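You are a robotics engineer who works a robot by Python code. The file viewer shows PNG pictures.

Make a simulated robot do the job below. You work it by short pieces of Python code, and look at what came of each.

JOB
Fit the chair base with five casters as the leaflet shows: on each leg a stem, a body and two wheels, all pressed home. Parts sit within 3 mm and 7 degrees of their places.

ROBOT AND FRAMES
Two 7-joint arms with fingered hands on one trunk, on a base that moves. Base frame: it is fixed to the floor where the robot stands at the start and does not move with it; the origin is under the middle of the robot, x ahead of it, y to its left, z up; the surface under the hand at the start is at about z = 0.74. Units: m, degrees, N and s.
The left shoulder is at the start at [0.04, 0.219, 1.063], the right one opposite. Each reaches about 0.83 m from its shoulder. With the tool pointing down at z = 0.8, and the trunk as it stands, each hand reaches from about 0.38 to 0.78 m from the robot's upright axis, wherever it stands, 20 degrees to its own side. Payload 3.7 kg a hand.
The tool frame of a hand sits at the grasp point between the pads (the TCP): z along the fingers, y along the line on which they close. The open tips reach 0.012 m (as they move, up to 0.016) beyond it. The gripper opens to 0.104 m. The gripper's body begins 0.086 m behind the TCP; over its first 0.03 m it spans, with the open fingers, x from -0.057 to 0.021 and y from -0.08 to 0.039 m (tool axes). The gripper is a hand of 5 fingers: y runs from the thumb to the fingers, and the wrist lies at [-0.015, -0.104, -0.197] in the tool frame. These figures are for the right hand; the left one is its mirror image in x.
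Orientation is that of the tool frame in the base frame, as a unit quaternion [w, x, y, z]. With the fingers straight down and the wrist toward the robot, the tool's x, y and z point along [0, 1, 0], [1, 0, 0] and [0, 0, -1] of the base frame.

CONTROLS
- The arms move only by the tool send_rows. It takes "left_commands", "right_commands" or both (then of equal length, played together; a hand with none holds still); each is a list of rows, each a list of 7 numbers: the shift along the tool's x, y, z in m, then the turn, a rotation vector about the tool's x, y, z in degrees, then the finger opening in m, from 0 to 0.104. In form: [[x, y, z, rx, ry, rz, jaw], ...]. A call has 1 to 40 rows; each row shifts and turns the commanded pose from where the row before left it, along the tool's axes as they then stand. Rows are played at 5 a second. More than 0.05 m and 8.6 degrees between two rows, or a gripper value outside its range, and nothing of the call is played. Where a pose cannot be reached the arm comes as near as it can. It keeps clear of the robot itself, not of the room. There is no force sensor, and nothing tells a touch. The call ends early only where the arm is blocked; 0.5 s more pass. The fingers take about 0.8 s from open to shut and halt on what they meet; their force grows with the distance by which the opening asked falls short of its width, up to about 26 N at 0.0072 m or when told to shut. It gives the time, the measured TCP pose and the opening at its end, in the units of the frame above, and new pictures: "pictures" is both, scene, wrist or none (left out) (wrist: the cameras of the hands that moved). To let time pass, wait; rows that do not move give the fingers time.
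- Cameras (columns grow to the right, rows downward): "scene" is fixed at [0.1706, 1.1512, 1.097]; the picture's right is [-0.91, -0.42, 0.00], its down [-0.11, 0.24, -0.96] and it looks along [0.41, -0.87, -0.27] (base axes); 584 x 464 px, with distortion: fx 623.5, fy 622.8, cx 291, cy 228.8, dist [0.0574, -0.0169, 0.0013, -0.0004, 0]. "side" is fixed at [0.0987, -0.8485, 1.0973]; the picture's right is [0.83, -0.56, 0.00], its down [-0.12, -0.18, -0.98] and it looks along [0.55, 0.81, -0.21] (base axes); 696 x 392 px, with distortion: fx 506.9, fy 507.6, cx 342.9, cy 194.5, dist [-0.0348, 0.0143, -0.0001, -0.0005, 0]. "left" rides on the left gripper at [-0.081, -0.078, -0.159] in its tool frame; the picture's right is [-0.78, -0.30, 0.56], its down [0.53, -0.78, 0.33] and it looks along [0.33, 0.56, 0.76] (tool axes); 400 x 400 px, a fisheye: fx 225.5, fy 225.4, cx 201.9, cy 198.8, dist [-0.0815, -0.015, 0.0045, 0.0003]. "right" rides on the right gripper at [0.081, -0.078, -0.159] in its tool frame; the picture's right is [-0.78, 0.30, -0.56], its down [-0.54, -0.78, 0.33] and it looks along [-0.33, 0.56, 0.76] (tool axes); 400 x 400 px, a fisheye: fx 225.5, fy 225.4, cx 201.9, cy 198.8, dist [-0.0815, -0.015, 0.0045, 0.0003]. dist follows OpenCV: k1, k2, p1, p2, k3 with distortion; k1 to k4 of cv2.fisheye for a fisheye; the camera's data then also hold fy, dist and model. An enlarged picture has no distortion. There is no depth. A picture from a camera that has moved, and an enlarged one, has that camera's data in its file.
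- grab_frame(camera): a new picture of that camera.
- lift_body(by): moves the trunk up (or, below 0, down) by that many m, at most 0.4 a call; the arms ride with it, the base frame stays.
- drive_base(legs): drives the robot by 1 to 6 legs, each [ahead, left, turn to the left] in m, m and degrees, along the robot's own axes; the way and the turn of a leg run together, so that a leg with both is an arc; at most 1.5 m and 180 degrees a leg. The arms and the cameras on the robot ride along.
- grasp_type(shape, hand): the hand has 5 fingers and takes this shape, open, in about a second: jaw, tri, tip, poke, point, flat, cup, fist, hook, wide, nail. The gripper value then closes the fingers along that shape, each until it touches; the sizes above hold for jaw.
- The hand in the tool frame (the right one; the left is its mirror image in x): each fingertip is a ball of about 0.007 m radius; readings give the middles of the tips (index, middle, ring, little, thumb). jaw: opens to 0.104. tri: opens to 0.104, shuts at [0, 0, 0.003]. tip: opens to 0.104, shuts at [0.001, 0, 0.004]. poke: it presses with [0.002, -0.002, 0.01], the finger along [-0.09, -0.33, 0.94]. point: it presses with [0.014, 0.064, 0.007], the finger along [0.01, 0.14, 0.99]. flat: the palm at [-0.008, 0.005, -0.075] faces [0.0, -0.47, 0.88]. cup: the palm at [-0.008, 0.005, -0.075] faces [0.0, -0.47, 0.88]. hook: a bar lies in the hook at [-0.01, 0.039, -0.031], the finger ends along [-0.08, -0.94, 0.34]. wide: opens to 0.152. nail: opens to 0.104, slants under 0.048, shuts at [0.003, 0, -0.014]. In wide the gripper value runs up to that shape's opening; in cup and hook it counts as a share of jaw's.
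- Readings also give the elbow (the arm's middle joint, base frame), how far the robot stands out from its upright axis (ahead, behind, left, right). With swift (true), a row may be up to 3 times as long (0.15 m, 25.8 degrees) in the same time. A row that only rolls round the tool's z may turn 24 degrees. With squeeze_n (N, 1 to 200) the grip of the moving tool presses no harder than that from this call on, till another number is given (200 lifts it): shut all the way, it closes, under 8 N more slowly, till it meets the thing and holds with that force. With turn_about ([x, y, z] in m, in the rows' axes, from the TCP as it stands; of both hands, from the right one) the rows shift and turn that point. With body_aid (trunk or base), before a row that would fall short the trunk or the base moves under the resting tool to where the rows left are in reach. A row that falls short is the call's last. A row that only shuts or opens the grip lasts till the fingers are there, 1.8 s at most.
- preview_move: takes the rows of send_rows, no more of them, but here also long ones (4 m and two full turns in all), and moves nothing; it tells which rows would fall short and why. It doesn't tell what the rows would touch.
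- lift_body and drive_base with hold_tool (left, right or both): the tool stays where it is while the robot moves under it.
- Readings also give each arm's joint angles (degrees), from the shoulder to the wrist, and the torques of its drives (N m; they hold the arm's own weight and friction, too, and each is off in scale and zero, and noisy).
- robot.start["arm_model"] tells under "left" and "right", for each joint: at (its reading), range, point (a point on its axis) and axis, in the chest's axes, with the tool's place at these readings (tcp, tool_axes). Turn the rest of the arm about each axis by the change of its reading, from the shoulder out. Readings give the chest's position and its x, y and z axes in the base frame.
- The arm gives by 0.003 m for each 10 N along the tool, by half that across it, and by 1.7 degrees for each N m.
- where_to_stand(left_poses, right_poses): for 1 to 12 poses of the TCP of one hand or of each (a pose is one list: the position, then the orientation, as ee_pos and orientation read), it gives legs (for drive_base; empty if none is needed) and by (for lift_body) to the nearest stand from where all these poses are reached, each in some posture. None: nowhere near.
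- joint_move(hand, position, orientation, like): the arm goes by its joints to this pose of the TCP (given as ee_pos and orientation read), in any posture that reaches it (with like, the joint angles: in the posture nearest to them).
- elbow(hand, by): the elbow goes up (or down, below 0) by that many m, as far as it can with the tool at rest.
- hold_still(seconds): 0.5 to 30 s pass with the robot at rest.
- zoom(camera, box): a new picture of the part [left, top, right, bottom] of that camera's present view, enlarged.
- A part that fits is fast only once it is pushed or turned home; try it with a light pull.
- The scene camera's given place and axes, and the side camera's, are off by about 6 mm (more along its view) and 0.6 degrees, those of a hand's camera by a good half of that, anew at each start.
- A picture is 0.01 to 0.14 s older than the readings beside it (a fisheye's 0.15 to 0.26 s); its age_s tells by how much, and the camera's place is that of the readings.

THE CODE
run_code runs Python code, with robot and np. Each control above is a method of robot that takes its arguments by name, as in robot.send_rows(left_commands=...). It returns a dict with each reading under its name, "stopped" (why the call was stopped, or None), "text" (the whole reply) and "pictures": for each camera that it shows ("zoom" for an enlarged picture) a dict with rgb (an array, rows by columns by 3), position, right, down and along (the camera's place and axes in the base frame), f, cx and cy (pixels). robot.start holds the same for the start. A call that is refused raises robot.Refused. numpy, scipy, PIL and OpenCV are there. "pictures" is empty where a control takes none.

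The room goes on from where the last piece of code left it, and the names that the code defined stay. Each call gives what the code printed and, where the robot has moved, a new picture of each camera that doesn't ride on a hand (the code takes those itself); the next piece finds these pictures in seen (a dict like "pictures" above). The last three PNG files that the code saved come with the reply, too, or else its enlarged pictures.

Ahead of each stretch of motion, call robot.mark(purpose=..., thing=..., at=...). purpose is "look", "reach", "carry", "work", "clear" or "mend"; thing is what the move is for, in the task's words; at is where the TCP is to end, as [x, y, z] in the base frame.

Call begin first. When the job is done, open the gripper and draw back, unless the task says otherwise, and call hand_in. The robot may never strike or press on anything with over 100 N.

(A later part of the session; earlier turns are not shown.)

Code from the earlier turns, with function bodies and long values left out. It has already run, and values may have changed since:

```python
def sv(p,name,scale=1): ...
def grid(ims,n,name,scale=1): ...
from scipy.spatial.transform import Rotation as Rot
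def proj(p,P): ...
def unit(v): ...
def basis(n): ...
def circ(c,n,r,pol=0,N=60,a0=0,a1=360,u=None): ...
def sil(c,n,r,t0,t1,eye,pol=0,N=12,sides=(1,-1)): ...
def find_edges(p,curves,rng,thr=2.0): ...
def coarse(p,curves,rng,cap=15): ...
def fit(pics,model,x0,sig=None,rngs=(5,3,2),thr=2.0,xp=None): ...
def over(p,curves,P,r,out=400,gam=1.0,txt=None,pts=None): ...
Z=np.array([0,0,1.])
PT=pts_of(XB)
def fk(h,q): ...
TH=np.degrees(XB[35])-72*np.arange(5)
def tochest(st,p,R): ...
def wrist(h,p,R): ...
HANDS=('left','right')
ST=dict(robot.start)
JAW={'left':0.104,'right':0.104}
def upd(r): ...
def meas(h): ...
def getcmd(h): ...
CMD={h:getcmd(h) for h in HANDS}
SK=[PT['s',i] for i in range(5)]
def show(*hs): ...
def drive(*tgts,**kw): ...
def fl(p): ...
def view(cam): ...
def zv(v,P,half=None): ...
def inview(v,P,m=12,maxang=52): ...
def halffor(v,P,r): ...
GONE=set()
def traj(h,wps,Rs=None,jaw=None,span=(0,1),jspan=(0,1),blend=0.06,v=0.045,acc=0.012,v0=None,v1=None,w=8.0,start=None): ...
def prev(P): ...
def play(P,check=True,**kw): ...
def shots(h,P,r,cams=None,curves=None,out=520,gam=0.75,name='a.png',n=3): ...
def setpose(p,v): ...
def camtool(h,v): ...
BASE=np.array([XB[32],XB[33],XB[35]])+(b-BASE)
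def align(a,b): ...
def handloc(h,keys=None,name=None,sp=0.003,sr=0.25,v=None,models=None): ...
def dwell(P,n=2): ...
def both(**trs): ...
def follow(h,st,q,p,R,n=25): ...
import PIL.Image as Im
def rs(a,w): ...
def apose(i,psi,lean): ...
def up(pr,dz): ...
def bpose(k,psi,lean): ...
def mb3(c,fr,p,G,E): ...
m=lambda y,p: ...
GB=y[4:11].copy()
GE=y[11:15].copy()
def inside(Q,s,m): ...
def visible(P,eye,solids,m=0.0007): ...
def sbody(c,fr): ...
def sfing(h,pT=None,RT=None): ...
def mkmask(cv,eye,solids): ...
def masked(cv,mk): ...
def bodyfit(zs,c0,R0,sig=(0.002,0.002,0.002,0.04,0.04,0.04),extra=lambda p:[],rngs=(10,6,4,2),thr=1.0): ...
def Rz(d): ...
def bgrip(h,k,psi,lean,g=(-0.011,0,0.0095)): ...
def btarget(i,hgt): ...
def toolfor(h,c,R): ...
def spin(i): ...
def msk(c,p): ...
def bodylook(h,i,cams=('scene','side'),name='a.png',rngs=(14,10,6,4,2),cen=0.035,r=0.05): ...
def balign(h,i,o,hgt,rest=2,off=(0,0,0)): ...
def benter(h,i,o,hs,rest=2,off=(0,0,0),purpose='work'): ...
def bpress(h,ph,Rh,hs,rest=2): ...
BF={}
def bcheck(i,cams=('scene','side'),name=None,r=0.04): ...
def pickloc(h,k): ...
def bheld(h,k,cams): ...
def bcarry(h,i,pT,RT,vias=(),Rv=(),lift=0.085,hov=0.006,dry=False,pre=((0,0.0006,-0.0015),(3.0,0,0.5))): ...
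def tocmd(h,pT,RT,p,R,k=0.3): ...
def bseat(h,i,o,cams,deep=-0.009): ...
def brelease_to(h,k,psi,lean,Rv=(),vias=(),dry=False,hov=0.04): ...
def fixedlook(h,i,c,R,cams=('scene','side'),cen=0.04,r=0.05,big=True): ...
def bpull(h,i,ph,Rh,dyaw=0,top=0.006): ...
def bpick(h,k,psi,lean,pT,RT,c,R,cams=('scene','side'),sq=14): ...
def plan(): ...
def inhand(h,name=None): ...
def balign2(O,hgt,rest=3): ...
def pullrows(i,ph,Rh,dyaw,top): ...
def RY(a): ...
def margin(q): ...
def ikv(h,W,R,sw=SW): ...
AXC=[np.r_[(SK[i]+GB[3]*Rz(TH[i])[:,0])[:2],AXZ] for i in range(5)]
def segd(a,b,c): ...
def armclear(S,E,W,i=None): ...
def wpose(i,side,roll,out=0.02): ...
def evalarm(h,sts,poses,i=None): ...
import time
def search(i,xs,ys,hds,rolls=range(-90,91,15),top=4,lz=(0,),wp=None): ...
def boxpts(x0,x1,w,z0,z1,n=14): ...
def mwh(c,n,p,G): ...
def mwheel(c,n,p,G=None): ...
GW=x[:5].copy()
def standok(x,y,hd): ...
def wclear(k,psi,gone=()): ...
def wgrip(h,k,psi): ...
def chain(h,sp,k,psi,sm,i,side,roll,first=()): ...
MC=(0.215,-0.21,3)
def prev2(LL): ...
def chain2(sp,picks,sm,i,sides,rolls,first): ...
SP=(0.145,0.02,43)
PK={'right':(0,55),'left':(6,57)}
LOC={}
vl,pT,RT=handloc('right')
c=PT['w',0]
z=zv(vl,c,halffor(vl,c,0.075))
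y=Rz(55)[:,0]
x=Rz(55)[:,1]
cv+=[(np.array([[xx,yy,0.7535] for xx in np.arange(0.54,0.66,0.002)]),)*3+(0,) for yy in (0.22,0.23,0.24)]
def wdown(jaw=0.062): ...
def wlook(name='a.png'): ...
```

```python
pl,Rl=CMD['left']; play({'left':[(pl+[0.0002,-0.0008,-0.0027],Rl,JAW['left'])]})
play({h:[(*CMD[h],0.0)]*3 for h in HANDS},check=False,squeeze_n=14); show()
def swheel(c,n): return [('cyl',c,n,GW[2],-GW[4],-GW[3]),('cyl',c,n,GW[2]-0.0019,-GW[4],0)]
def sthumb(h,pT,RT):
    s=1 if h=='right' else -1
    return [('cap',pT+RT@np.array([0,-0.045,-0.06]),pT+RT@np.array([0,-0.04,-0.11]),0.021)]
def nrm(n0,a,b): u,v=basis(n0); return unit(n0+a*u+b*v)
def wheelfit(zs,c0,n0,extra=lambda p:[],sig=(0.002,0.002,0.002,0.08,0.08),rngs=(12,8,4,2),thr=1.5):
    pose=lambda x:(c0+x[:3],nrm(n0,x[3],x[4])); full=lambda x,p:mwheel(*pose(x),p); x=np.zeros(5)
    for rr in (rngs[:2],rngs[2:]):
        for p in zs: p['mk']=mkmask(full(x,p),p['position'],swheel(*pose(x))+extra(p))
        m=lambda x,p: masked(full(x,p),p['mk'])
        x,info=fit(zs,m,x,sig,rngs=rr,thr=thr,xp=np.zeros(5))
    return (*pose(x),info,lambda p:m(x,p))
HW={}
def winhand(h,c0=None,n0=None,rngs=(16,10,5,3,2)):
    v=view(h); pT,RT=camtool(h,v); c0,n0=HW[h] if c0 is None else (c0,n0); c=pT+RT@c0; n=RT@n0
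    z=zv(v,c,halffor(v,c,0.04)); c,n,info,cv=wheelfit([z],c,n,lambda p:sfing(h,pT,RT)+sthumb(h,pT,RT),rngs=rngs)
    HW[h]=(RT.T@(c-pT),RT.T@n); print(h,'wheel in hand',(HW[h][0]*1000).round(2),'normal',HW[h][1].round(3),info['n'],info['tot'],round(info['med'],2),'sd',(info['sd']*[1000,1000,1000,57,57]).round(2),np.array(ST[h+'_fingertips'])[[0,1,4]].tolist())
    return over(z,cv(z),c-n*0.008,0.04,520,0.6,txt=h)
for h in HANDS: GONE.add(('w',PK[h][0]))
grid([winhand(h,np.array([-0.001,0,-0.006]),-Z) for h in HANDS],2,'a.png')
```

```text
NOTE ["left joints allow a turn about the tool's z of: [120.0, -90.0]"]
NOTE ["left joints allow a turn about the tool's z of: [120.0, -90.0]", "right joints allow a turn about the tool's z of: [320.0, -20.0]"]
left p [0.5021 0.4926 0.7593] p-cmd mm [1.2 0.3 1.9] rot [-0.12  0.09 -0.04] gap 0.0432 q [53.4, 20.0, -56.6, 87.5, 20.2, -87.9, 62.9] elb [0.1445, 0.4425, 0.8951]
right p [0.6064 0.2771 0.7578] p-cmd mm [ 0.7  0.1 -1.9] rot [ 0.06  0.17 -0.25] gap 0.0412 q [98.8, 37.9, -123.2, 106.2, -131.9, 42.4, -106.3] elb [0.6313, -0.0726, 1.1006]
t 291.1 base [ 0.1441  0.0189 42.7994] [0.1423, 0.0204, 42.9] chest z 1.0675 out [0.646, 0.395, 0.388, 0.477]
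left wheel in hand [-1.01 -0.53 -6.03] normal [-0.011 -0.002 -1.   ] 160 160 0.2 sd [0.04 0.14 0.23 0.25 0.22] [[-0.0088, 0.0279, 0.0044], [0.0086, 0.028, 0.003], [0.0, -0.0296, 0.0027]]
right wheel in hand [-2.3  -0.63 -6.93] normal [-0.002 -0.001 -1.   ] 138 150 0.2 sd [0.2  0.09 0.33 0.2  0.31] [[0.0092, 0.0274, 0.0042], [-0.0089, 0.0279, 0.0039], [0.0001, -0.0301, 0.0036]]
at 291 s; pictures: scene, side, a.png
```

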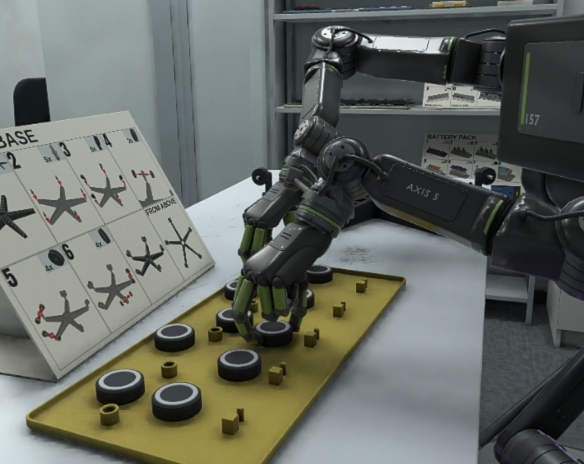

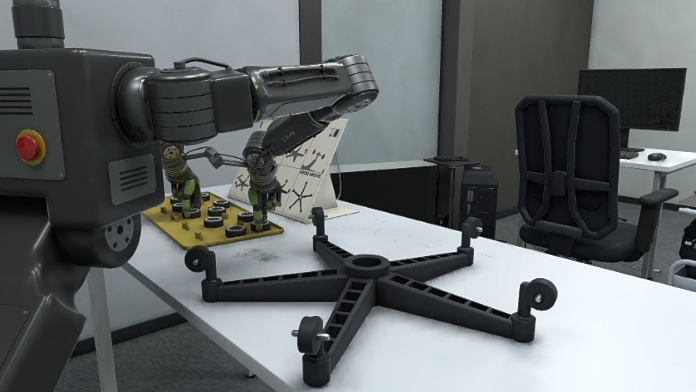

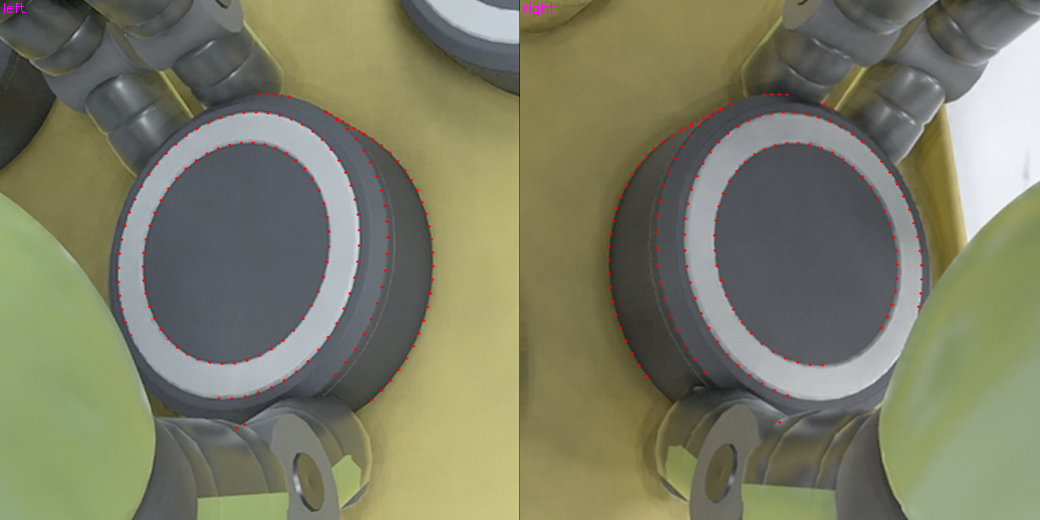

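```python
robot.mark(purpose='carry',thing='wheel',at=fl(wpose(2,1,28,0.045)[0]))
def wlift(z=0.895):
    play(dwell(both(**{h:(0,traj(h,[np.r_[CMD[h][0][:2],z]],acc=0.01,v0=0.004)) for h in HANDS}),1)); show()
wlift()
grid([winhand(h) for h in HANDS],2,'a.png')
def predict(h,st,poses,q=None):
    q=np.array(ST[h+'_joint angles']) if q is None else q; st4=(*st,0.003)
    for p,R in poses:
        q,e=follow(h,st4,q,p,R); _,_,RR,o=tochest(st4,p,R); P=fk(h,q)[2]; E=RR@P[3]+o; S=RR@P[1]+o; W=RR@P[5]+o
        print(h,'q',q.round(0),'err',round(e,4),'elb',E.round(3),'wrist',W.round(3),'clear',armclear(S,E,W).round(3),'margin',margin(q).round(0))
    return q
for h,s,r in (('left',1,28),('right',-1,-28)): predict(h,MC,[up(wpose(2,s,r,0.07),0.06),wpose(2,s,r,0.045),wpose(2,s,r,0.02)])
```

```text
NOTE ["left joints allow a turn about the tool's z of: [130.0, -90.0]", "right joints allow a turn about the tool's z of: [320.0, -20.0]"]
left p [0.4999 0.4932 0.8947] p-cmd mm [-1.   0.9 -0.3] rot [-0.12  0.09 -0.04] gap 0.0425 q [66.6, 18.5, -50.6, 91.5, 28.9, -103.6, 58.6] elb [0.1749, 0.4668, 0.9572]
right p [0.607 0.277 0.895] p-cmd mm [ 1.3 -0.   0. ] rot [ 0.03  0.06 -0.25] gap 0.0406 q [117.2, 40.5, -119.5, 109.8, -106.4, 49.3, -121.3] elb [0.6198, -0.1024, 1.1699]
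t 293.1 base [ 0.1435  0.0201 42.7994] [0.1423, 0.0204, 42.9] chest z 1.0666 out [0.645, 0.396, 0.38, 0.487]
left wheel in hand [-0.81 -0.69 -5.79] normal [ 0.003 -0.001 -1.   ] 161 161 0.2 sd [0.04 0.14 0.23 0.25 0.22] [[-0.0088, 0.0279, 0.0044], [0.0079, 0.0269, 0.0039], [0.001, -0.0299, 0.0034]]
right wheel in hand [-2.62 -0.78 -6.41] normal [-0.02   0.001 -1.   ] 138 148 0.23 sd [0.2  0.09 0.33 0.21 0.33] [[0.0089, 0.0261, 0.004], [-0.0089, 0.0279, 0.0039], [0.0001, -0.0301, 0.0036]]
left q [ 52.   8.  -6.  56.  63. -83.  83.] err 0.0 elb [0.501 0.069 0.889] wrist [0.785 0.085 0.962] clear 0.028 margin 31.0
left q [ 50.   5.  -7.  50.  63. -76.  76.] err 0.0 elb [0.494 0.051 0.876] wrist [0.787 0.06  0.902] clear -0.004 margin 28.0
left q [ 50.   3.  -8.  50.  61. -74.  78.] err 0.0 elb [0.496 0.039 0.876] wrist [0.788 0.035 0.902] clear 0.003 margin 26.0
right q [  81.   30.  -94.   52.  -34.   50. -111.] err 0.0 elb [ 0.554 -0.552  1.02 ] wrist [ 0.823 -0.448  0.962] clear 0.091 margin 50.0
right q [  75.   24.  -93.   45.  -33.   48. -116.] err 0.0 elb [ 0.558 -0.523  0.985] wrist [ 0.821 -0.424  0.902] clear 0.04 margin 43.0
right q [  75.   22.  -94.   46.  -33.   45. -114.] err 0.0 elb [ 0.561 -0.512  0.985] wrist [ 0.819 -0.399  0.902] clear 0.042 margin 44.0
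at 293 s; pictures: scene, side, a.png
```

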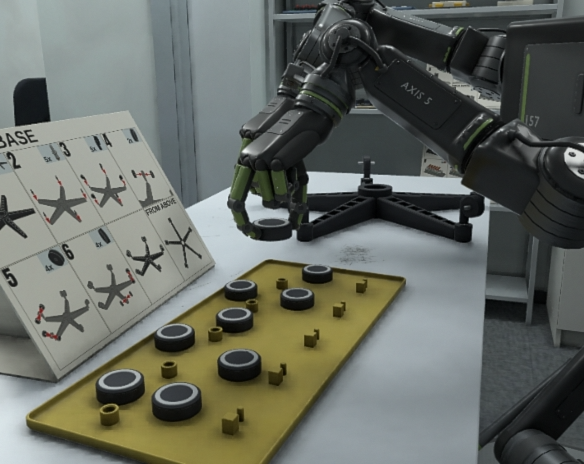

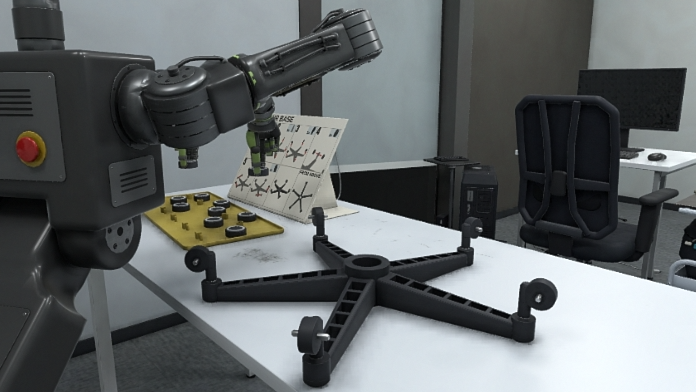

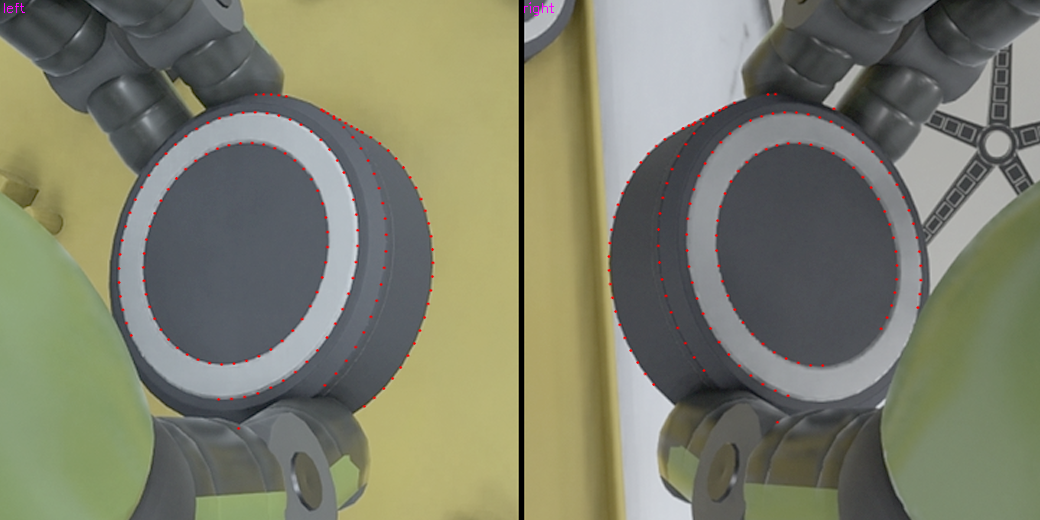

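```python
def swq(h,dz):
    q=np.array(ST[h+'_joint angles']); p,R,P,A=fk(h,q); sw=np.radians(np.arange(-40,180,1.0)); Q,E,ok=ikv(h,wrist(h,p,R)[None],R[None],sw)
    a0=np.linalg.norm(E[0]-P[3],axis=1).argmin(); a=abs(E[0,:,2]-P[3][2]-dz)[sw>0].argmin()+(sw<=0).sum(); b=abs(Q[0,a0]-q).max(-1).argmin()
    print('swivel',np.degrees(sw[a0]).round(),'->',np.degrees(sw[a]).round(),Q[0,a,b].round(0)); return Q[0,a,b]
for dz in (0.1,0.15,0.2):
    predict('left',MC,[up(wpose(2,1,28,0.07),0.06),wpose(2,1,28,0.045)],swq('left',dz))
```

```text
swivel 52.0 -> 83.0 [ 87.  27. -81.  92.  52. -89.  76.]
left q [ 61.  25. -47.  56. 100. -63.  86.] err 0.0 elb [0.499 0.147 0.936] wrist [0.785 0.085 0.962] clear 0.058 margin 48.0
left q [ 57.  20. -47.  50.  99. -59.  80.] err 0.0 elb [0.5   0.12  0.913] wrist [0.787 0.06  0.902] clear 0.011 margin 43.0
swivel 52.0 -> 97.0 [ 98.  27. -96.  92.  61. -80.  82.]
left q [ 68.  29. -64.  56. 115. -56.  84.] err 0.0 elb [0.502 0.164 0.965] wrist [0.785 0.085 0.962] clear 0.073 margin 49.0
left q [ 63.  24. -64.  50. 115. -52.  77.] err 0.0 elb [0.506 0.136 0.938] wrist [0.787 0.06  0.902] clear 0.023 margin 47.0
swivel 52.0 -> 112.0 [ 109.   25. -112.   92.   69.  -70.   87.]
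left q [ 74.  31. -79.  56. 129. -50.  79.] err 0.0 elb [0.506 0.173 0.992] wrist [0.785 0.085 0.962] clear 0.084 margin 35.0
left q [ 68.  25. -78.  50. 129. -47.  73.] err 0.0 elb [0.512 0.144 0.961] wrist [0.787 0.06  0.902] clear 0.033 margin 35.0
at 293 s; pictures: none, as the robot has not moved
```

```python
upd(robot.elbow(hand='left',by=0.17)); show('left')
for h in HANDS: CMD[h]=getcmd(h)
drive(MC); show()
def wtarget(i,side,gap):
    """ring-face centre and outward normal, with the inner face 'gap' from the body's face"""
    c,R=BF[i]; a=R[:,1]*side; return c+a*(GB[1]+gap+GW[4]),a
def wtool(h,i,side,roll,gap):
    c,n=wtarget(i,side,gap); R=wpose(i,side,roll)[1]; R=align(R@HW[h][1],n)@R; return c-R@HW[h][0],R
SD={'left':1,'right':-1}; RL={'left':28,'right':-28}
def wswing(i,gap=0.032,dz=0.03,dry=False,vias=None,Rv=None):
    T={}
    for h in HANDS:
        p,R=wtool(h,i,SD[h],RL[h],gap); a=BF[i][1][:,1]*SD[h]
        T[h]=(0,traj(h,((vias or {}).get(h,[]))+[p+Z*(dz+0.045)+a*0.025,p+Z*dz],((Rv or {}).get(h,[]))+[R],span=(0,0.9),blend=0.04))
    P=dwell(both(**T),4)
    if dry: return P
    robot.mark(purpose='carry',thing='wheel',at=fl(p)); play(P); show()
P=wswing(2,dry=True); print(len(P['left']),prev(P))
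```

```text
left p [0.4999 0.4931 0.8942] p-cmd mm [-1.   0.8 -0.8] rot [-0.12  0.09 -0.04] gap 0.0425 q [103.1, 26.5, -103.3, 91.4, 64.4, -76.0, 84.0] elb [0.1458, 0.4918, 1.1263]
t 294.9 base [ 0.1448  0.0181 42.8036] [0.1423, 0.0204, 42.9] chest z 1.0657 out [0.645, 0.397, 0.414, 0.487]
left p [ 0.7903 -0.0701  0.8948] p-cmd mm [-0.3 -0.6  0.6] rot [-0.08  0.13  0.01] gap 0.0424 q [103.1, 26.6, -103.2, 91.4, 64.3, -76.1, 84.0] elb [0.5174, 0.1548, 1.1269]
right p [ 0.7364 -0.303   0.8941] p-cmd mm [-0.5 -0.   0.1] rot [ 0.01  0.13 -0.02] gap 0.0405 q [117.3, 40.6, -119.6, 109.9, -106.3, 49.2, -121.3] elb [0.506, -0.6074, 1.1724]
t 297.6 base [ 0.2169 -0.2128  3.5374] [0.2138, -0.2069, 3.2] chest z 1.0654 out [0.645, 0.397, 0.413, 0.487]
20 ['every row is in reach']
at 298 s; pictures: scene, side
```

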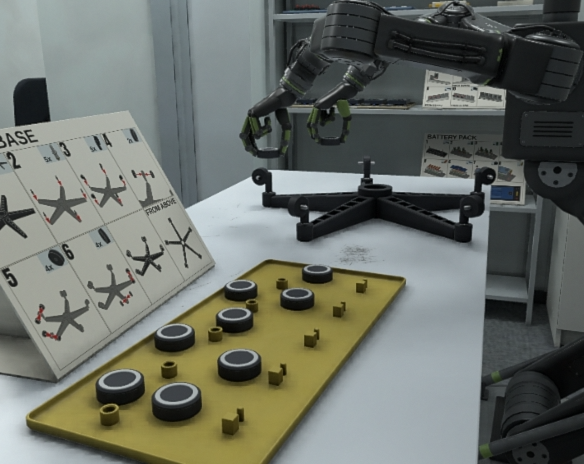

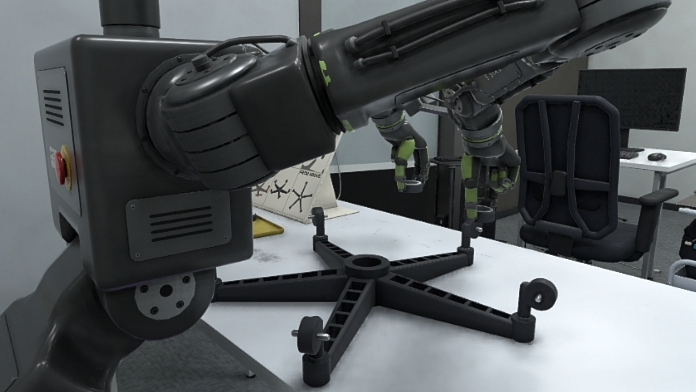

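```python
wswing(2)
i1=[winhand(h) for h in HANDS]
ims=[]
for cam in ('scene','side'):
    v=view(cam); z=zv(v,AXC[2],0.2*v['f']/np.linalg.norm(AXC[2]-v['position'])); ims.append(over(z,None,AXC[2],0.19,780,0.7))
grid(ims,2,'a.png'); grid(i1,2,'b.png')
Im.fromarray(np.hstack([rs(view(h)['rgb'],780) for h in HANDS])).save('c.png')
```

```text
NOTE ["left joints allow a turn about the tool's z of: [90.0, -30.0]", "right joints allow a turn about the tool's z of: [20.0, -50.0]"]
left p [ 0.8629 -0.1246  0.8448] p-cmd mm [ 1.7  0.2 -0.8] rot [-0.06  0.17  0.03] gap 0.042 q [67.2, 26.9, -69.3, 54.1, 120.0, -50.8, 79.6] elb [0.5053, 0.1554, 0.9582]
right p [ 0.8725 -0.2276  0.8492] p-cmd mm [0.6 0.1 0.7] rot [-0.05 -0.15  0.24] gap 0.0403 q [78.8, 27.1, -93.3, 49.0, -35.3, 49.2, -112.2] elb [0.5624, -0.5368, 1.0057]
t 301.6 base [ 0.2187 -0.2113  3.5488] [0.2138, -0.2069, 3.2] chest z 1.0647 out [0.699, 0.396, 0.419, 0.409]
left wheel in hand [-1.35 -0.76 -5.83] normal [-0.004 -0.001 -1.   ] 156 162 0.23 sd [0.04 0.24 0.15 0.26 0.25] [[-0.008, 0.0273, 0.0039], [0.0079, 0.0269, 0.0039], [0.0001, -0.0302, 0.0033]]
right wheel in hand [-2.52 -0.96 -6.42] normal [-0.021  0.002 -1.   ] 137 148 0.21 sd [0.08 0.27 0.19 0.27 0.25] [[0.0089, 0.0261, 0.004], [-0.0089, 0.0268, 0.0036], [-0.0002, -0.0298, 0.0027]]
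at 302 s; pictures: scene, side, a.png, b.png, c.png
```

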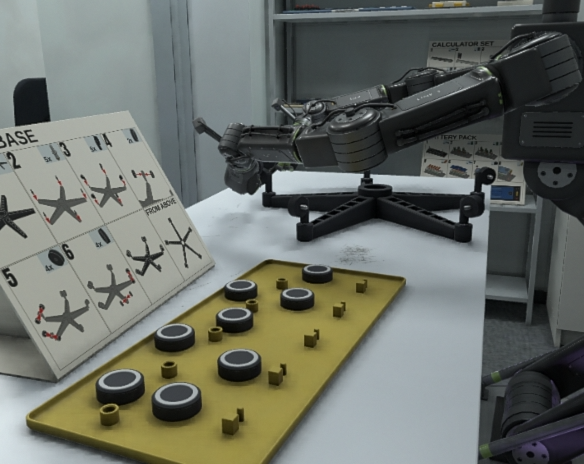

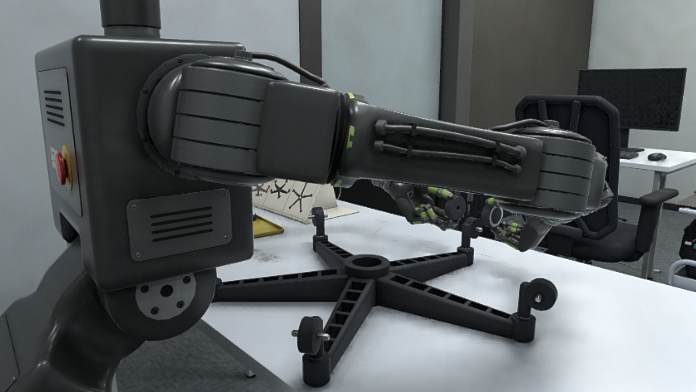

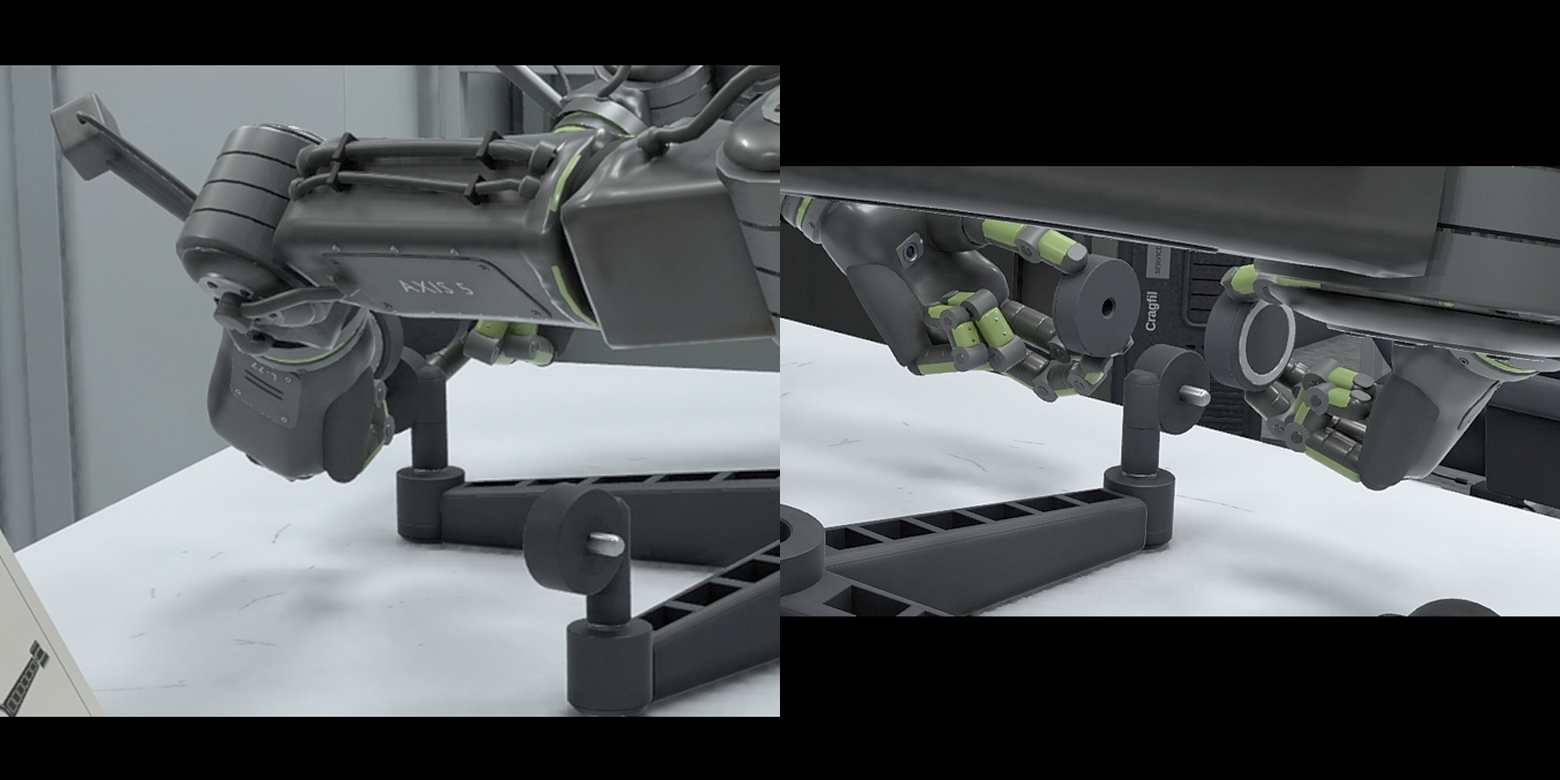

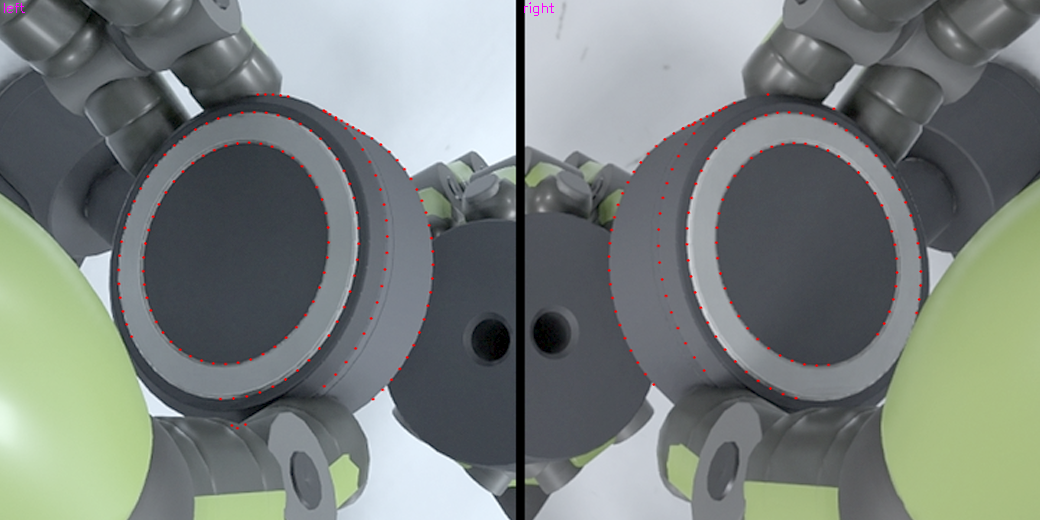

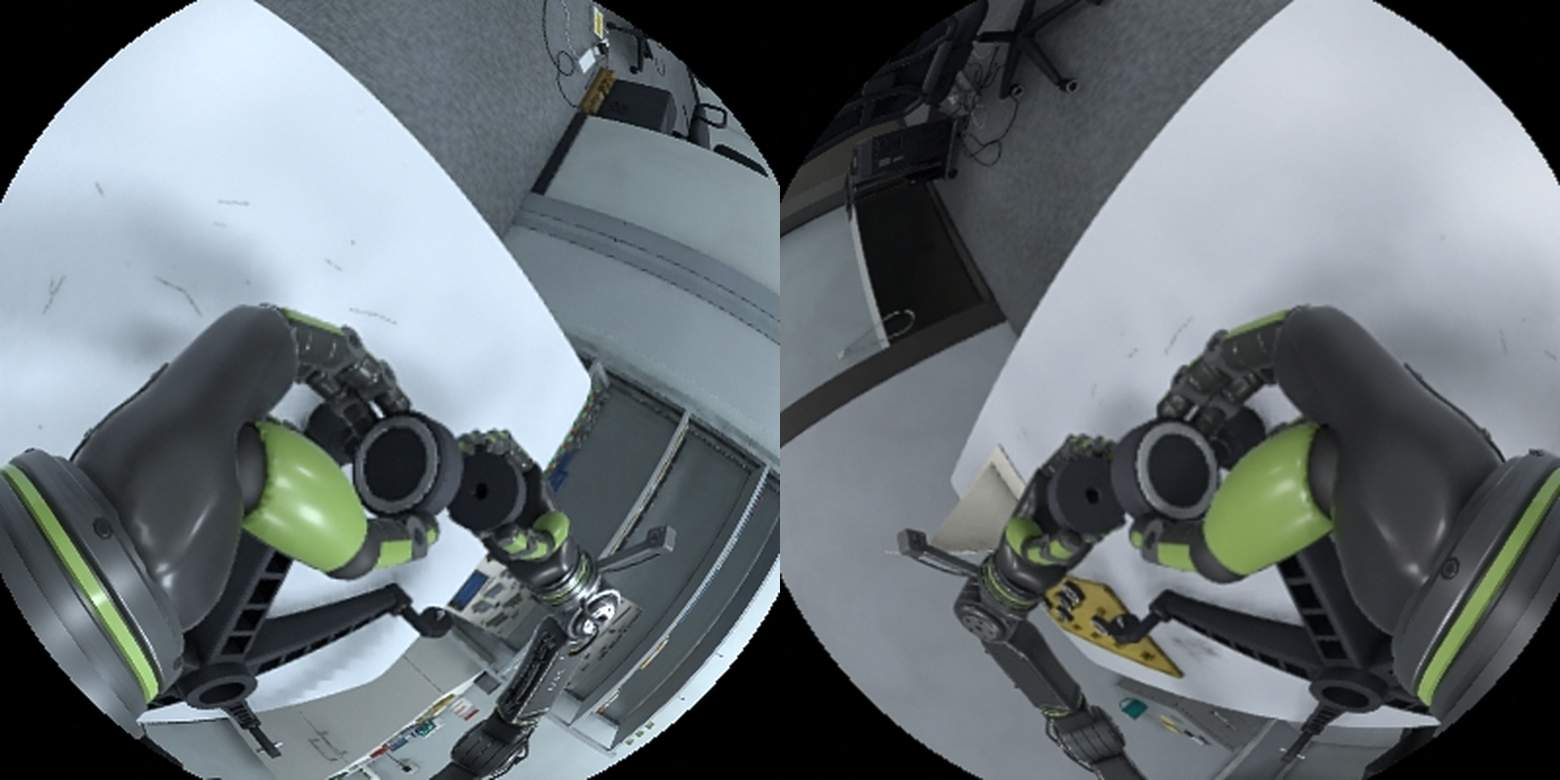

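```python
ims=[]
for h,cams in (('left',('scene','side')),('right',('side',))):
    p,R=meas(h); s=1 if h=='left' else -1
    for cam in cams:
        v=view(cam); P0=p+R@[s*0.03,0.03,-0.07]; z=zv(v,P0,0.11*v['f']/np.linalg.norm(P0-v['position']))
        cv=[]
        for X,Y,Zt in ((s*0.05,0.035,-0.10),(s*0.009,0.055,-0.04)):
            q=p+R@[X,Y,Zt]; cv.append((np.array([[q[0],q[1],zz] for zz in (0.742,0.752,0.762,0.772,0.782,0.792,0.802)]),)*3+(0,)); print(h,q.round(3))
        ims.append(over(z,cv,P0,0.085,520,0.7,txt=h+cam))
grid(ims,3,'a.png')
```

```text
left [ 0.828 -0.028  0.789]
left [ 0.878 -0.084  0.791]
left [ 0.828 -0.028  0.789]
left [ 0.878 -0.084  0.791]
right [ 0.855 -0.331  0.797]
right [ 0.894 -0.267  0.797]
at 302 s; pictures: a.png
```

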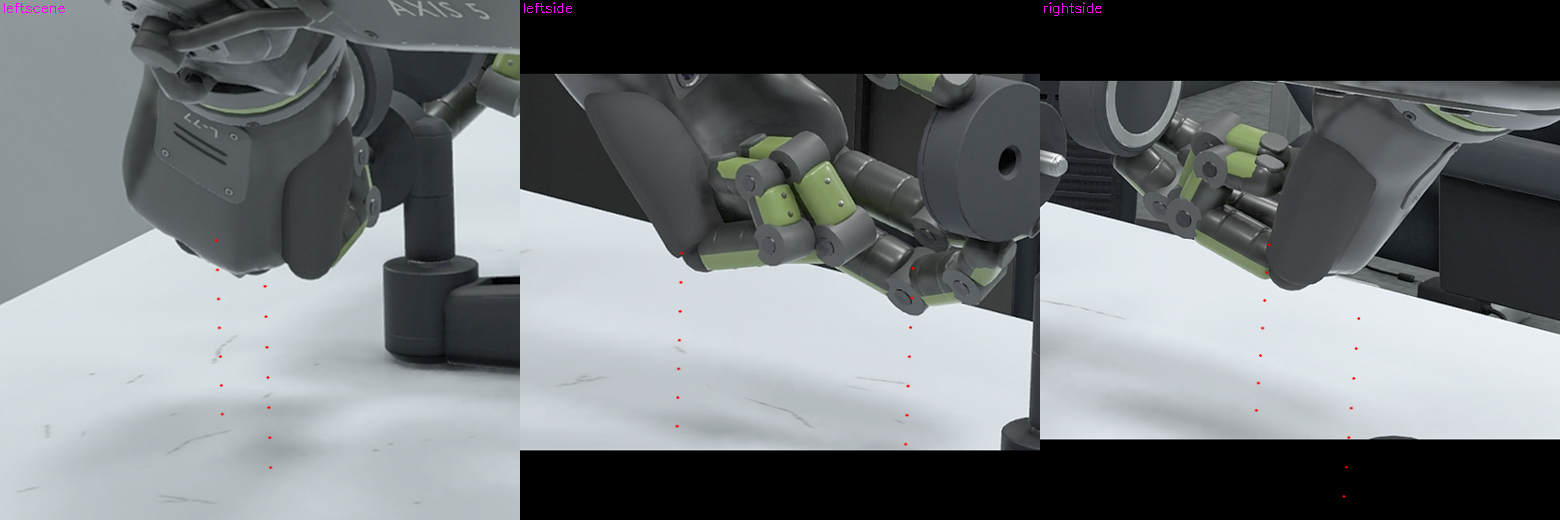

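```python
def shand(h,pT,RT):
    s=1 if h=='left' else -1; f=lambda *a: pT+RT@np.array(a); T=np.array(ST[h+'_fingertips']); S=sfing(h,pT,RT)+sthumb(h,pT,RT)
    S+=[('cap',f(s*x,0.025,-0.095),f(s*0.012,-0.05,-0.145),0.022) for x in (-0.008,0.015,0.04)]
    S+=[('cap',f(s*x,0.025,-0.055),f(s*x,-0.005,-0.055),0.013) for x in (0.026,0.042)]+[('cap',f(s*x,0.04,-0.05),f(s*x,0.03,-0.09),0.012) for x in (-0.008,0.009,0.026,0.042)]
    return S
def sarm(h):
    q=np.array(ST[h+'_joint angles']); P=fk(h,q)[2]; o=np.array(ST['chest position']); Rc=np.array(ST['chest axes']).T; S,E,W=[o+Rc@P[k] for k in (1,3,5)]; p,R=meas(h)
    return [('cap',S,E,0.058),('cap',E,W,0.052),('cap',W,p+R@[0,-0.055,-0.135],0.04)]
def schest():
    o=np.array(ST['chest position']); Rc=np.array(ST['chest axes']).T
    return [('cap',o+Rc@[x,y,-0.11],o+Rc@[x,y,0.03],0.065) for x in (-0.04,0.04) for y in (-0.07,0,0.07)]+[('cap',o+Rc@[0,-0.04,-0.19],o+Rc@[0,0.04,-0.19],0.06)]
def visible(P,eye,solids,m=0.0007):
    d=eye-P; L=np.linalg.norm(d,axis=1); d=d/L[:,None]; t=np.r_[np.arange(0.0005,0.05,0.001),np.arange(0.05,0.16,0.003),np.arange(0.16,min(L.min()-0.02,1.2),0.012)]; t=t[t<L.min()-0.02]
    Q=P[:,None]+d[:,None]*t[None,:,None]; hid=np.zeros(len(P),bool)
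    for s in solids: hid|=inside(Q,s,m).any(1)
    return ~hid
def xcv(cv,R,t): return [(c[0]@R.T+t,c[1]@R.T,c[2]@R.T,c[3]) for c in cv]
def mwheel2(c,n,p):
    cv=mwheel(c,n,p)
    return cv if (p['position']-c)@n>0 else cv+[circ(c-n*GW[4],n,0.0057,0,24)]
def mcaster(i,p):
    c,R=BF[i]; e=p['position']; return mb3(c,R.T,p,GB,GE)+[circ(SK[i],Z,0.0168,0,60),sil(SK[i],Z,0.0168,-0.03,-0.003,e,0,10)]
def jlook(i,cams=('scene','side'),name='a.png',rngs=(16,10,6,4,2),free=0.0003,out=390):
    V={h:view(h) for h in HANDS}; T={h:camtool(h,V[h]) for h in HANDS}; c0={h:T[h][0]+T[h][1]@HW[h][0] for h in HANDS}; n0={h:T[h][1]@HW[h][1] for h in HANDS}; zs=[]
    def add(v,P,r,what,h):
        if not inview(v,P,4,40): return
        z=zv(v,P,halffor(v,P,r) if h else max({'scene':48,'side':57}[v['cam']],1.2*r*v['f']/np.linalg.norm(P-v['position']))); z.update(what=what,h=h,P=P,r=r); zs.append(z)
    for h,g in (HANDS,HANDS[::-1]):
        add(V[h],c0[h]-n0[h]*0.008,0.038,[h],h); add(V[h],(c0[g]+BF[i][0])/2+Z*0.01,0.045,[g,'c'],h); add(V[h],SK[i],0.035,['c'],h)
    for cam in cams: add(view(cam),BF[i][0]-Z*0.005,0.075,list(HANDS)+['c'],None)
    def corr(x,h): k=11*HANDS.index(h); R=Rot.from_rotvec(x[k+3:k+6]).as_matrix(); return R,T[h][0]+x[k:k+3]-R@T[h][0]
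    def wp(x,h): k=11*HANDS.index(h); R,t=corr(x,h); return R@(c0[h]+x[k+6:k+9])+t,R@nrm(n0[h],x[k+9],x[k+10])
    def full(x,p):
        if p['h']: R,t=corr(x,p['h']); q={'position':R@p['position']+t}
        else: q=p
        cv=[]
        for w in p['what']: cv+=xcv(mcaster(i,q),np.eye(3),x[22:25]) if w=='c' else mwheel2(*wp(x,w),q)
        return cv if not p['h'] else xcv(cv,R.T,-R.T@t)
    x=np.zeros(25); sig=np.r_[([0.002]*3+[0.005]*3+[0.001]*3+[0.03]*2)*2,free,free,1e-4]
    for rr in (rngs[:2],rngs[2:]):
        sol=sbody(BF[i][0]+x[22:25],BF[i][1].T)+[('cyl',SK[i],Z,0.0168,-0.035,0),('cap',SK[i]-Z*0.016-Rz(TH[i])[:,0]*0.02,np.r_[BASE[:2],0.775],0.019)]
        for h in HANDS: R,t=corr(x,h); sol+=swheel(*wp(x,h))+shand(h,R@T[h][0]+t,R@T[h][1])
        for p in zs:
            cv=full(x,p); e=p['position']
            if p['h']: R,t=corr(x,p['h']); cv=xcv(cv,R,t); e=R@e+t
            p['mk']=mkmask(cv,e,sol+([] if p['h'] else sarm('left')+sarm('right')+schest()))
            H_,W_=p['rgb'].shape[:2]
            for k,c in zip(p['mk'],full(x,p)): uv=proj(p,c[0]); k&=(uv[:,0]>18)&(uv[:,0]<W_-18)&(uv[:,1]>18)&(uv[:,1]<H_-18)
        use=[p for p in zs if sum(k.sum() for k in p['mk'])>=8]; m=lambda x,p: masked(full(x,p),p['mk'])
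        x,info=fit(use,m,x,sig,rngs=rr,thr=1.0,xp=np.zeros(25))
    o={}; cB,RB=BF[i]; cB=cB+x[22:25]
    for h in HANDS:
        R,t=corr(x,h); pT,RT=R@T[h][0]+t,R@T[h][1]; c,n=wp(x,h); HW[h]=(RT.T@(c-pT),RT.T@n); m_=RB.T@(c-n*GW[4]-cB); nn=RB.T@n; k=11*HANDS.index(h)
        o[h]=dict(pT=pT,RT=RT,c=c,n=n,gap=abs(m_[1])-GB[1],lat=m_[[0,2]])
        print(h,'gap %.2f'%(1000*o[h]['gap']),'mouth off (trail,up)',(1000*o[h]['lat']).round(2),'tilt',np.degrees(nn[[0,2]]).round(1),'hand corr',(x[k:k+3]*1000).round(1),'sd',(info['sd'][k:k+3]*1000).round(2),'in hand',(HW[h][0]*1000).round(1),HW[h][1][:2].round(3))
    print('edges',info['n'],info['tot'],round(info['med'],2),'caster shift',(x[22:25]*1000).round(2)); o['shift']=x[22:25]
    if name: grid([over(p,m(x,p) if any(p is u for u in use) else None,p['P'],p['r'],out,0.6,txt=p['h'] or p['cam']) for p in zs],4,name)
    return o
t0=time.time(); o=jlook(2); print(time.time()-t0)
```

```text
left gap 28.23 mouth off (trail,up) [ 1.26 32.76] tilt [0.8 0. ] hand corr [-2.  -3.7  0.6] sd [0.2  0.28 0.3 ] in hand [-1.5 -1.  -6.2] [-0.002  0.002]
right gap 34.11 mouth off (trail,up) [ 0.74 31.69] tilt [0.7 0.5] hand corr [-0.3 -2.8  1.4] sd [0.25 0.32 0.23] in hand [-2.5 -1.  -6.6] [-0.02   0.007]
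edges 882 1034 0.32 caster shift [ 0.14 -0.05 -0.04]
104.2237663269043
at 302 s; pictures: a.png
```

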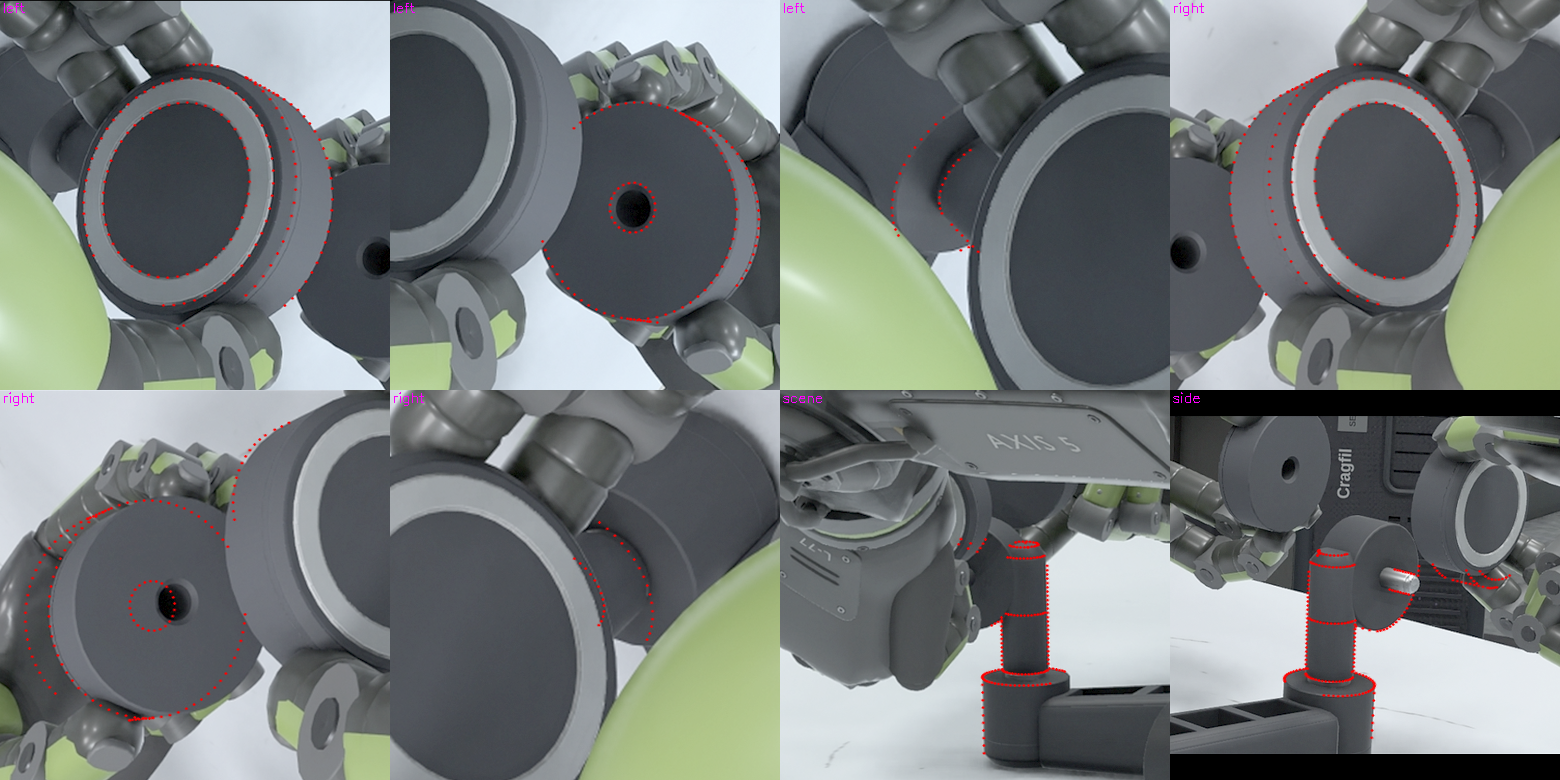

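```python
def irls(r0,J,x,sig,fs):
    d=np.zeros(len(x))
    for it in range(12):
        r=r0+J@d; w=1/(1+(r/(fs*max(1,3-it*0.5)))**2); A=(J*w[:,None]).T@J+np.diag(1/sig**2)
        d=-np.linalg.solve(A,(J*w[:,None]).T@r0+x/sig**2)
    return x+d,np.sqrt(np.diag(np.linalg.inv(A))),r0+J@d
def numJ(f,x,sig):
    r0=f(x); return r0,np.stack([(f(x+np.eye(len(x))[k]*sig[k]*0.02)-r0)/(sig[k]*0.02) for k in range(len(x))],1)
def fit2(pics,model,x,sig,rngs,thr):
    for rng in rngs:
        E=[find_edges(p,model(x,p),rng,thr) for p in pics]
        f=lambda y: np.concatenate([((proj(p,np.vstack([c[0] for c in model(y,p)]))-m)*n).sum(1)[ok] for p,(m,n,ok,_) in zip(pics,E)])
        r0,J=numJ(f,x,sig); x,sd,r=irls(r0,J,x,sig,max(0.5,rng/5))
    return x,dict(n=len(r),tot=sum(len(e[2]) for e in E),med=float(np.median(abs(r))),sd=sd)
def sarm(h):
    q=np.array(ST[h+'_joint angles']); P=fk(h,q)[2]; o=np.array(ST['chest position']); Rc=np.array(ST['chest axes']).T; S,E,W=[o+Rc@P[k] for k in (1,3,5)]; p,R=meas(h)
    return [('cap',S,E,0.042),('cap',E,W,0.04),('cap',W,p+R@[0,-0.055,-0.135],0.035)]
def jlook(i,cams=('scene','side'),name='a.png',rngs=(12,8,5,3,2),free=0.0003,out=390,crs=True):
    V={h:view(h) for h in HANDS}; T={h:camtool(h,V[h]) for h in HANDS}; c0={h:T[h][0]+T[h][1]@HW[h][0] for h in HANDS}; n0={h:T[h][1]@HW[h][1] for h in HANDS}; zs=[]
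    def add(v,P,r,what,h):
        if not inview(v,P,4,40): return
        z=zv(v,P,halffor(v,P,r) if h else max({'scene':48,'side':57}[v['cam']],1.2*r*v['f']/np.linalg.norm(P-v['position']))); z.update(what=what,h=h,P=P,r=r); zs.append(z)
    for h,g in (HANDS,HANDS[::-1]):
        add(V[h],c0[h]-n0[h]*0.008,0.038,[h],h); add(V[h],(c0[g]+BF[i][0])/2+Z*0.005,0.048,[g,'c'],h); add(V[h],SK[i],0.038,['c'],h)
    for cam in cams: add(view(cam),BF[i][0]-Z*0.005,0.075,list(HANDS)+['c'],None)
    def cr(x,h): k=11*HANDS.index(h); R=Rot.from_rotvec(x[k+3:k+6]).as_matrix(); return R,T[h][0]+x[k:k+3]-R@T[h][0]
    def wp(x,h): k=11*HANDS.index(h); R,t=cr(x,h); return R@(c0[h]+x[k+6:k+9])+t,R@nrm(n0[h],x[k+9],x[k+10])
    def parts(x,p):
        if p['h']: R,t=cr(x,p['h']); q={'position':R@p['position']+t}
        else: q=p; R=np.eye(3); t=np.zeros(3)
        return [xcv(xcv(mcaster(i,q),np.eye(3),x[22:25]) if w=='c' else mwheel2(*wp(x,w),q),R.T,-R.T@t) for w in p['what']]
    full=lambda x,p: sum(parts(x,p),[])
    def masks(x):
        sol=sbody(BF[i][0]+x[22:25],BF[i][1].T)+[('cyl',SK[i],Z,0.0168,-0.035,0),('cap',SK[i]-Z*0.016-Rz(TH[i])[:,0]*0.02,np.r_[BASE[:2],0.775],0.019)]
        for h in HANDS: R,t=cr(x,h); sol+=swheel(*wp(x,h))+shand(h,R@T[h][0]+t,R@T[h][1])
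        for p in zs:
            cv=full(x,p); e=p['position']; cw=cv
            if p['h']: R,t=cr(x,p['h']); cw=xcv(cv,R,t); e=R@e+t
            P=np.vstack([c[0] for c in cw]); k=visible(P,e,sol+([] if p['h'] else sarm('left')+sarm('right')+schest())); H_,W_=p['rgb'].shape[:2]; uv=proj(p,np.vstack([c[0] for c in cv]))
            k&=(uv[:,0]>14)&(uv[:,0]<W_-14)&(uv[:,1]>14)&(uv[:,1]<H_-14); p['mk']=np.split(k,np.cumsum([len(c[0]) for c in cv])[:-1])
        return [p for p in zs if sum(k.sum() for k in p['mk'])>=8]
    m=lambda x,p: masked(full(x,p),p['mk'])
    x=np.zeros(25); sig=np.r_[([0.003]*3+[0.006]*3+[0.001]*3+[0.03]*2)*2,free,free,1e-4]
    if crs:
        obs=[]
        for p in masks(x):
            a=0
            for j,cv in enumerate(parts(x,p)):
                mk=p['mk'][a:a+len(cv)]; a+=len(cv); N=sum(k.sum() for k in mk)
                if N<30: continue
                c=masked(cv,mk); k=p['f']/np.linalg.norm(p['P']-p['position']); sh,sc=coarse(p,c,int(min(48,0.009*k)),3); cen=lambda y,p=p,j=j,mk=mk: proj(p,np.vstack([q[0] for q in masked(parts(y,p)[j],mk)]).mean(0))[0]
                if sc>0.4: obs.append((cen,cen(x)+sh,k)); print('   coarse',p['cam'],p['what'][j],(sh/k*1000).round(1),round(sc,2),N)
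        if obs:
            r0,J=numJ(lambda y:np.concatenate([(f(y)-t)/k/0.0004 for f,t,k in obs]),x,sig); x,_,r=irls(r0,J,x,sig,2.0); print('   res mm',(r*0.4).round(1))
    for rr in (rngs[:2],rngs[2:]): use=masks(x); x,info=fit2(use,m,x,sig,rr,1.0)
    o={}; cB,RB=BF[i]; cB=cB+x[22:25]
    for h in HANDS:
        R,t=cr(x,h); pT,RT=R@T[h][0]+t,R@T[h][1]; c,n=wp(x,h); HW[h]=(RT.T@(c-pT),RT.T@n); m_=RB.T@(c-n*GW[4]-cB); nn=RB.T@n; k=11*HANDS.index(h)
        o[h]=dict(pT=pT,RT=RT,c=c,n=n,gap=abs(m_[1])-GB[1],lat=m_[[0,2]])
        print(h,'gap %.2f'%(1000*o[h]['gap']),'mouth off (trail,up)',(1000*o[h]['lat']).round(2),'tilt',np.degrees(nn[[0,2]]).round(1),'hand corr',(x[k:k+3]*1000).round(1),np.degrees(x[k+3:k+6]).round(1),'sd',(info['sd'][k:k+3]*1000).round(2),'in hand',(HW[h][0]*1000).round(1),HW[h][1][:2].round(3))
    print('edges',info['n'],info['tot'],round(info['med'],2),'caster shift',(x[22:25]*1000).round(2)); o['shift']=x[22:25]
    if name: grid([over(p,m(x,p) if any(p is u for u in use) else None,p['P'],p['r'],out,0.6,txt=p['h'] or p['cam']) for p in zs],4,name)
    return o
for h in HANDS: winhand(h)
t0=time.time(); o=jlook(2); print(time.time()-t0)
```

```text
left wheel in hand [-1.34 -0.76 -5.8 ] normal [-0.003 -0.002 -1.   ] 157 162 0.22 sd [0.04 0.24 0.15 0.25 0.24] [[-0.008, 0.0273, 0.0039], [0.0079, 0.0269, 0.0039], [0.0001, -0.0302, 0.0033]]
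right wheel in hand [-2.51 -0.96 -6.44] normal [-0.021  0.003 -1.   ] 135 148 0.21 sd [0.08 0.27 0.19 0.27 0.25] [[0.0089, 0.0261, 0.004], [-0.0089, 0.0268, 0.0036], [-0.0002, -0.0298, 0.0027]]
   coarse left left [0.2 0. ] 0.98 162
   coarse left right [ 1.9 -1.4] 0.8 125
   coarse left c [-0.6 -4. ] 0.63 38
   coarse right right [ 0.  -0.2] 0.92 147
   coarse right left [ 6.4 -0.3] 0.69 137
   coarse right c [ 5.9 -3.5] 0.56 32
   coarse scene left [ 3.6 -2.4] 0.92 39
   coarse scene c [0.  0.4] 0.81 168
   coarse side left [-0.7 -1. ] 0.79 88
   coarse side right [-3.1 -5.9] 0.89 137
   coarse side c [0. 0.] 0.84 225
   res mm [-0.1  0.   0.  -0.1  0.1  0.1  0.   0.   0.   0.1 -0.1 -0.  -0.1  0.1  0.  -0.4  0.1 -0.1 -0.  -0.  -0.   0. ]
left gap 29.60 mouth off (trail,up) [ 0.68 33.53] tilt [-0.1  0.5] hand corr [-2.8 -2.   1.7] [0.  0.  0.1] sd [0.07 0.15 0.13] in hand [-1.4 -0.9 -5.8] [-0.004 -0.011]
right gap 27.59 mouth off (trail,up) [ 1.57 34.99] tilt [-0.1  0.1] hand corr [-0.1  3.7  4.7] [ 0.1 -0.3  0.1] sd [0.16 0.18 0.12] in hand [-2.5 -0.9 -6.4] [-0.022  0.001]
edges 1242 1297 0.34 caster shift [ 0.13 -0.03 -0.05]
25.754053354263306
at 302 s; pictures: a.png
```

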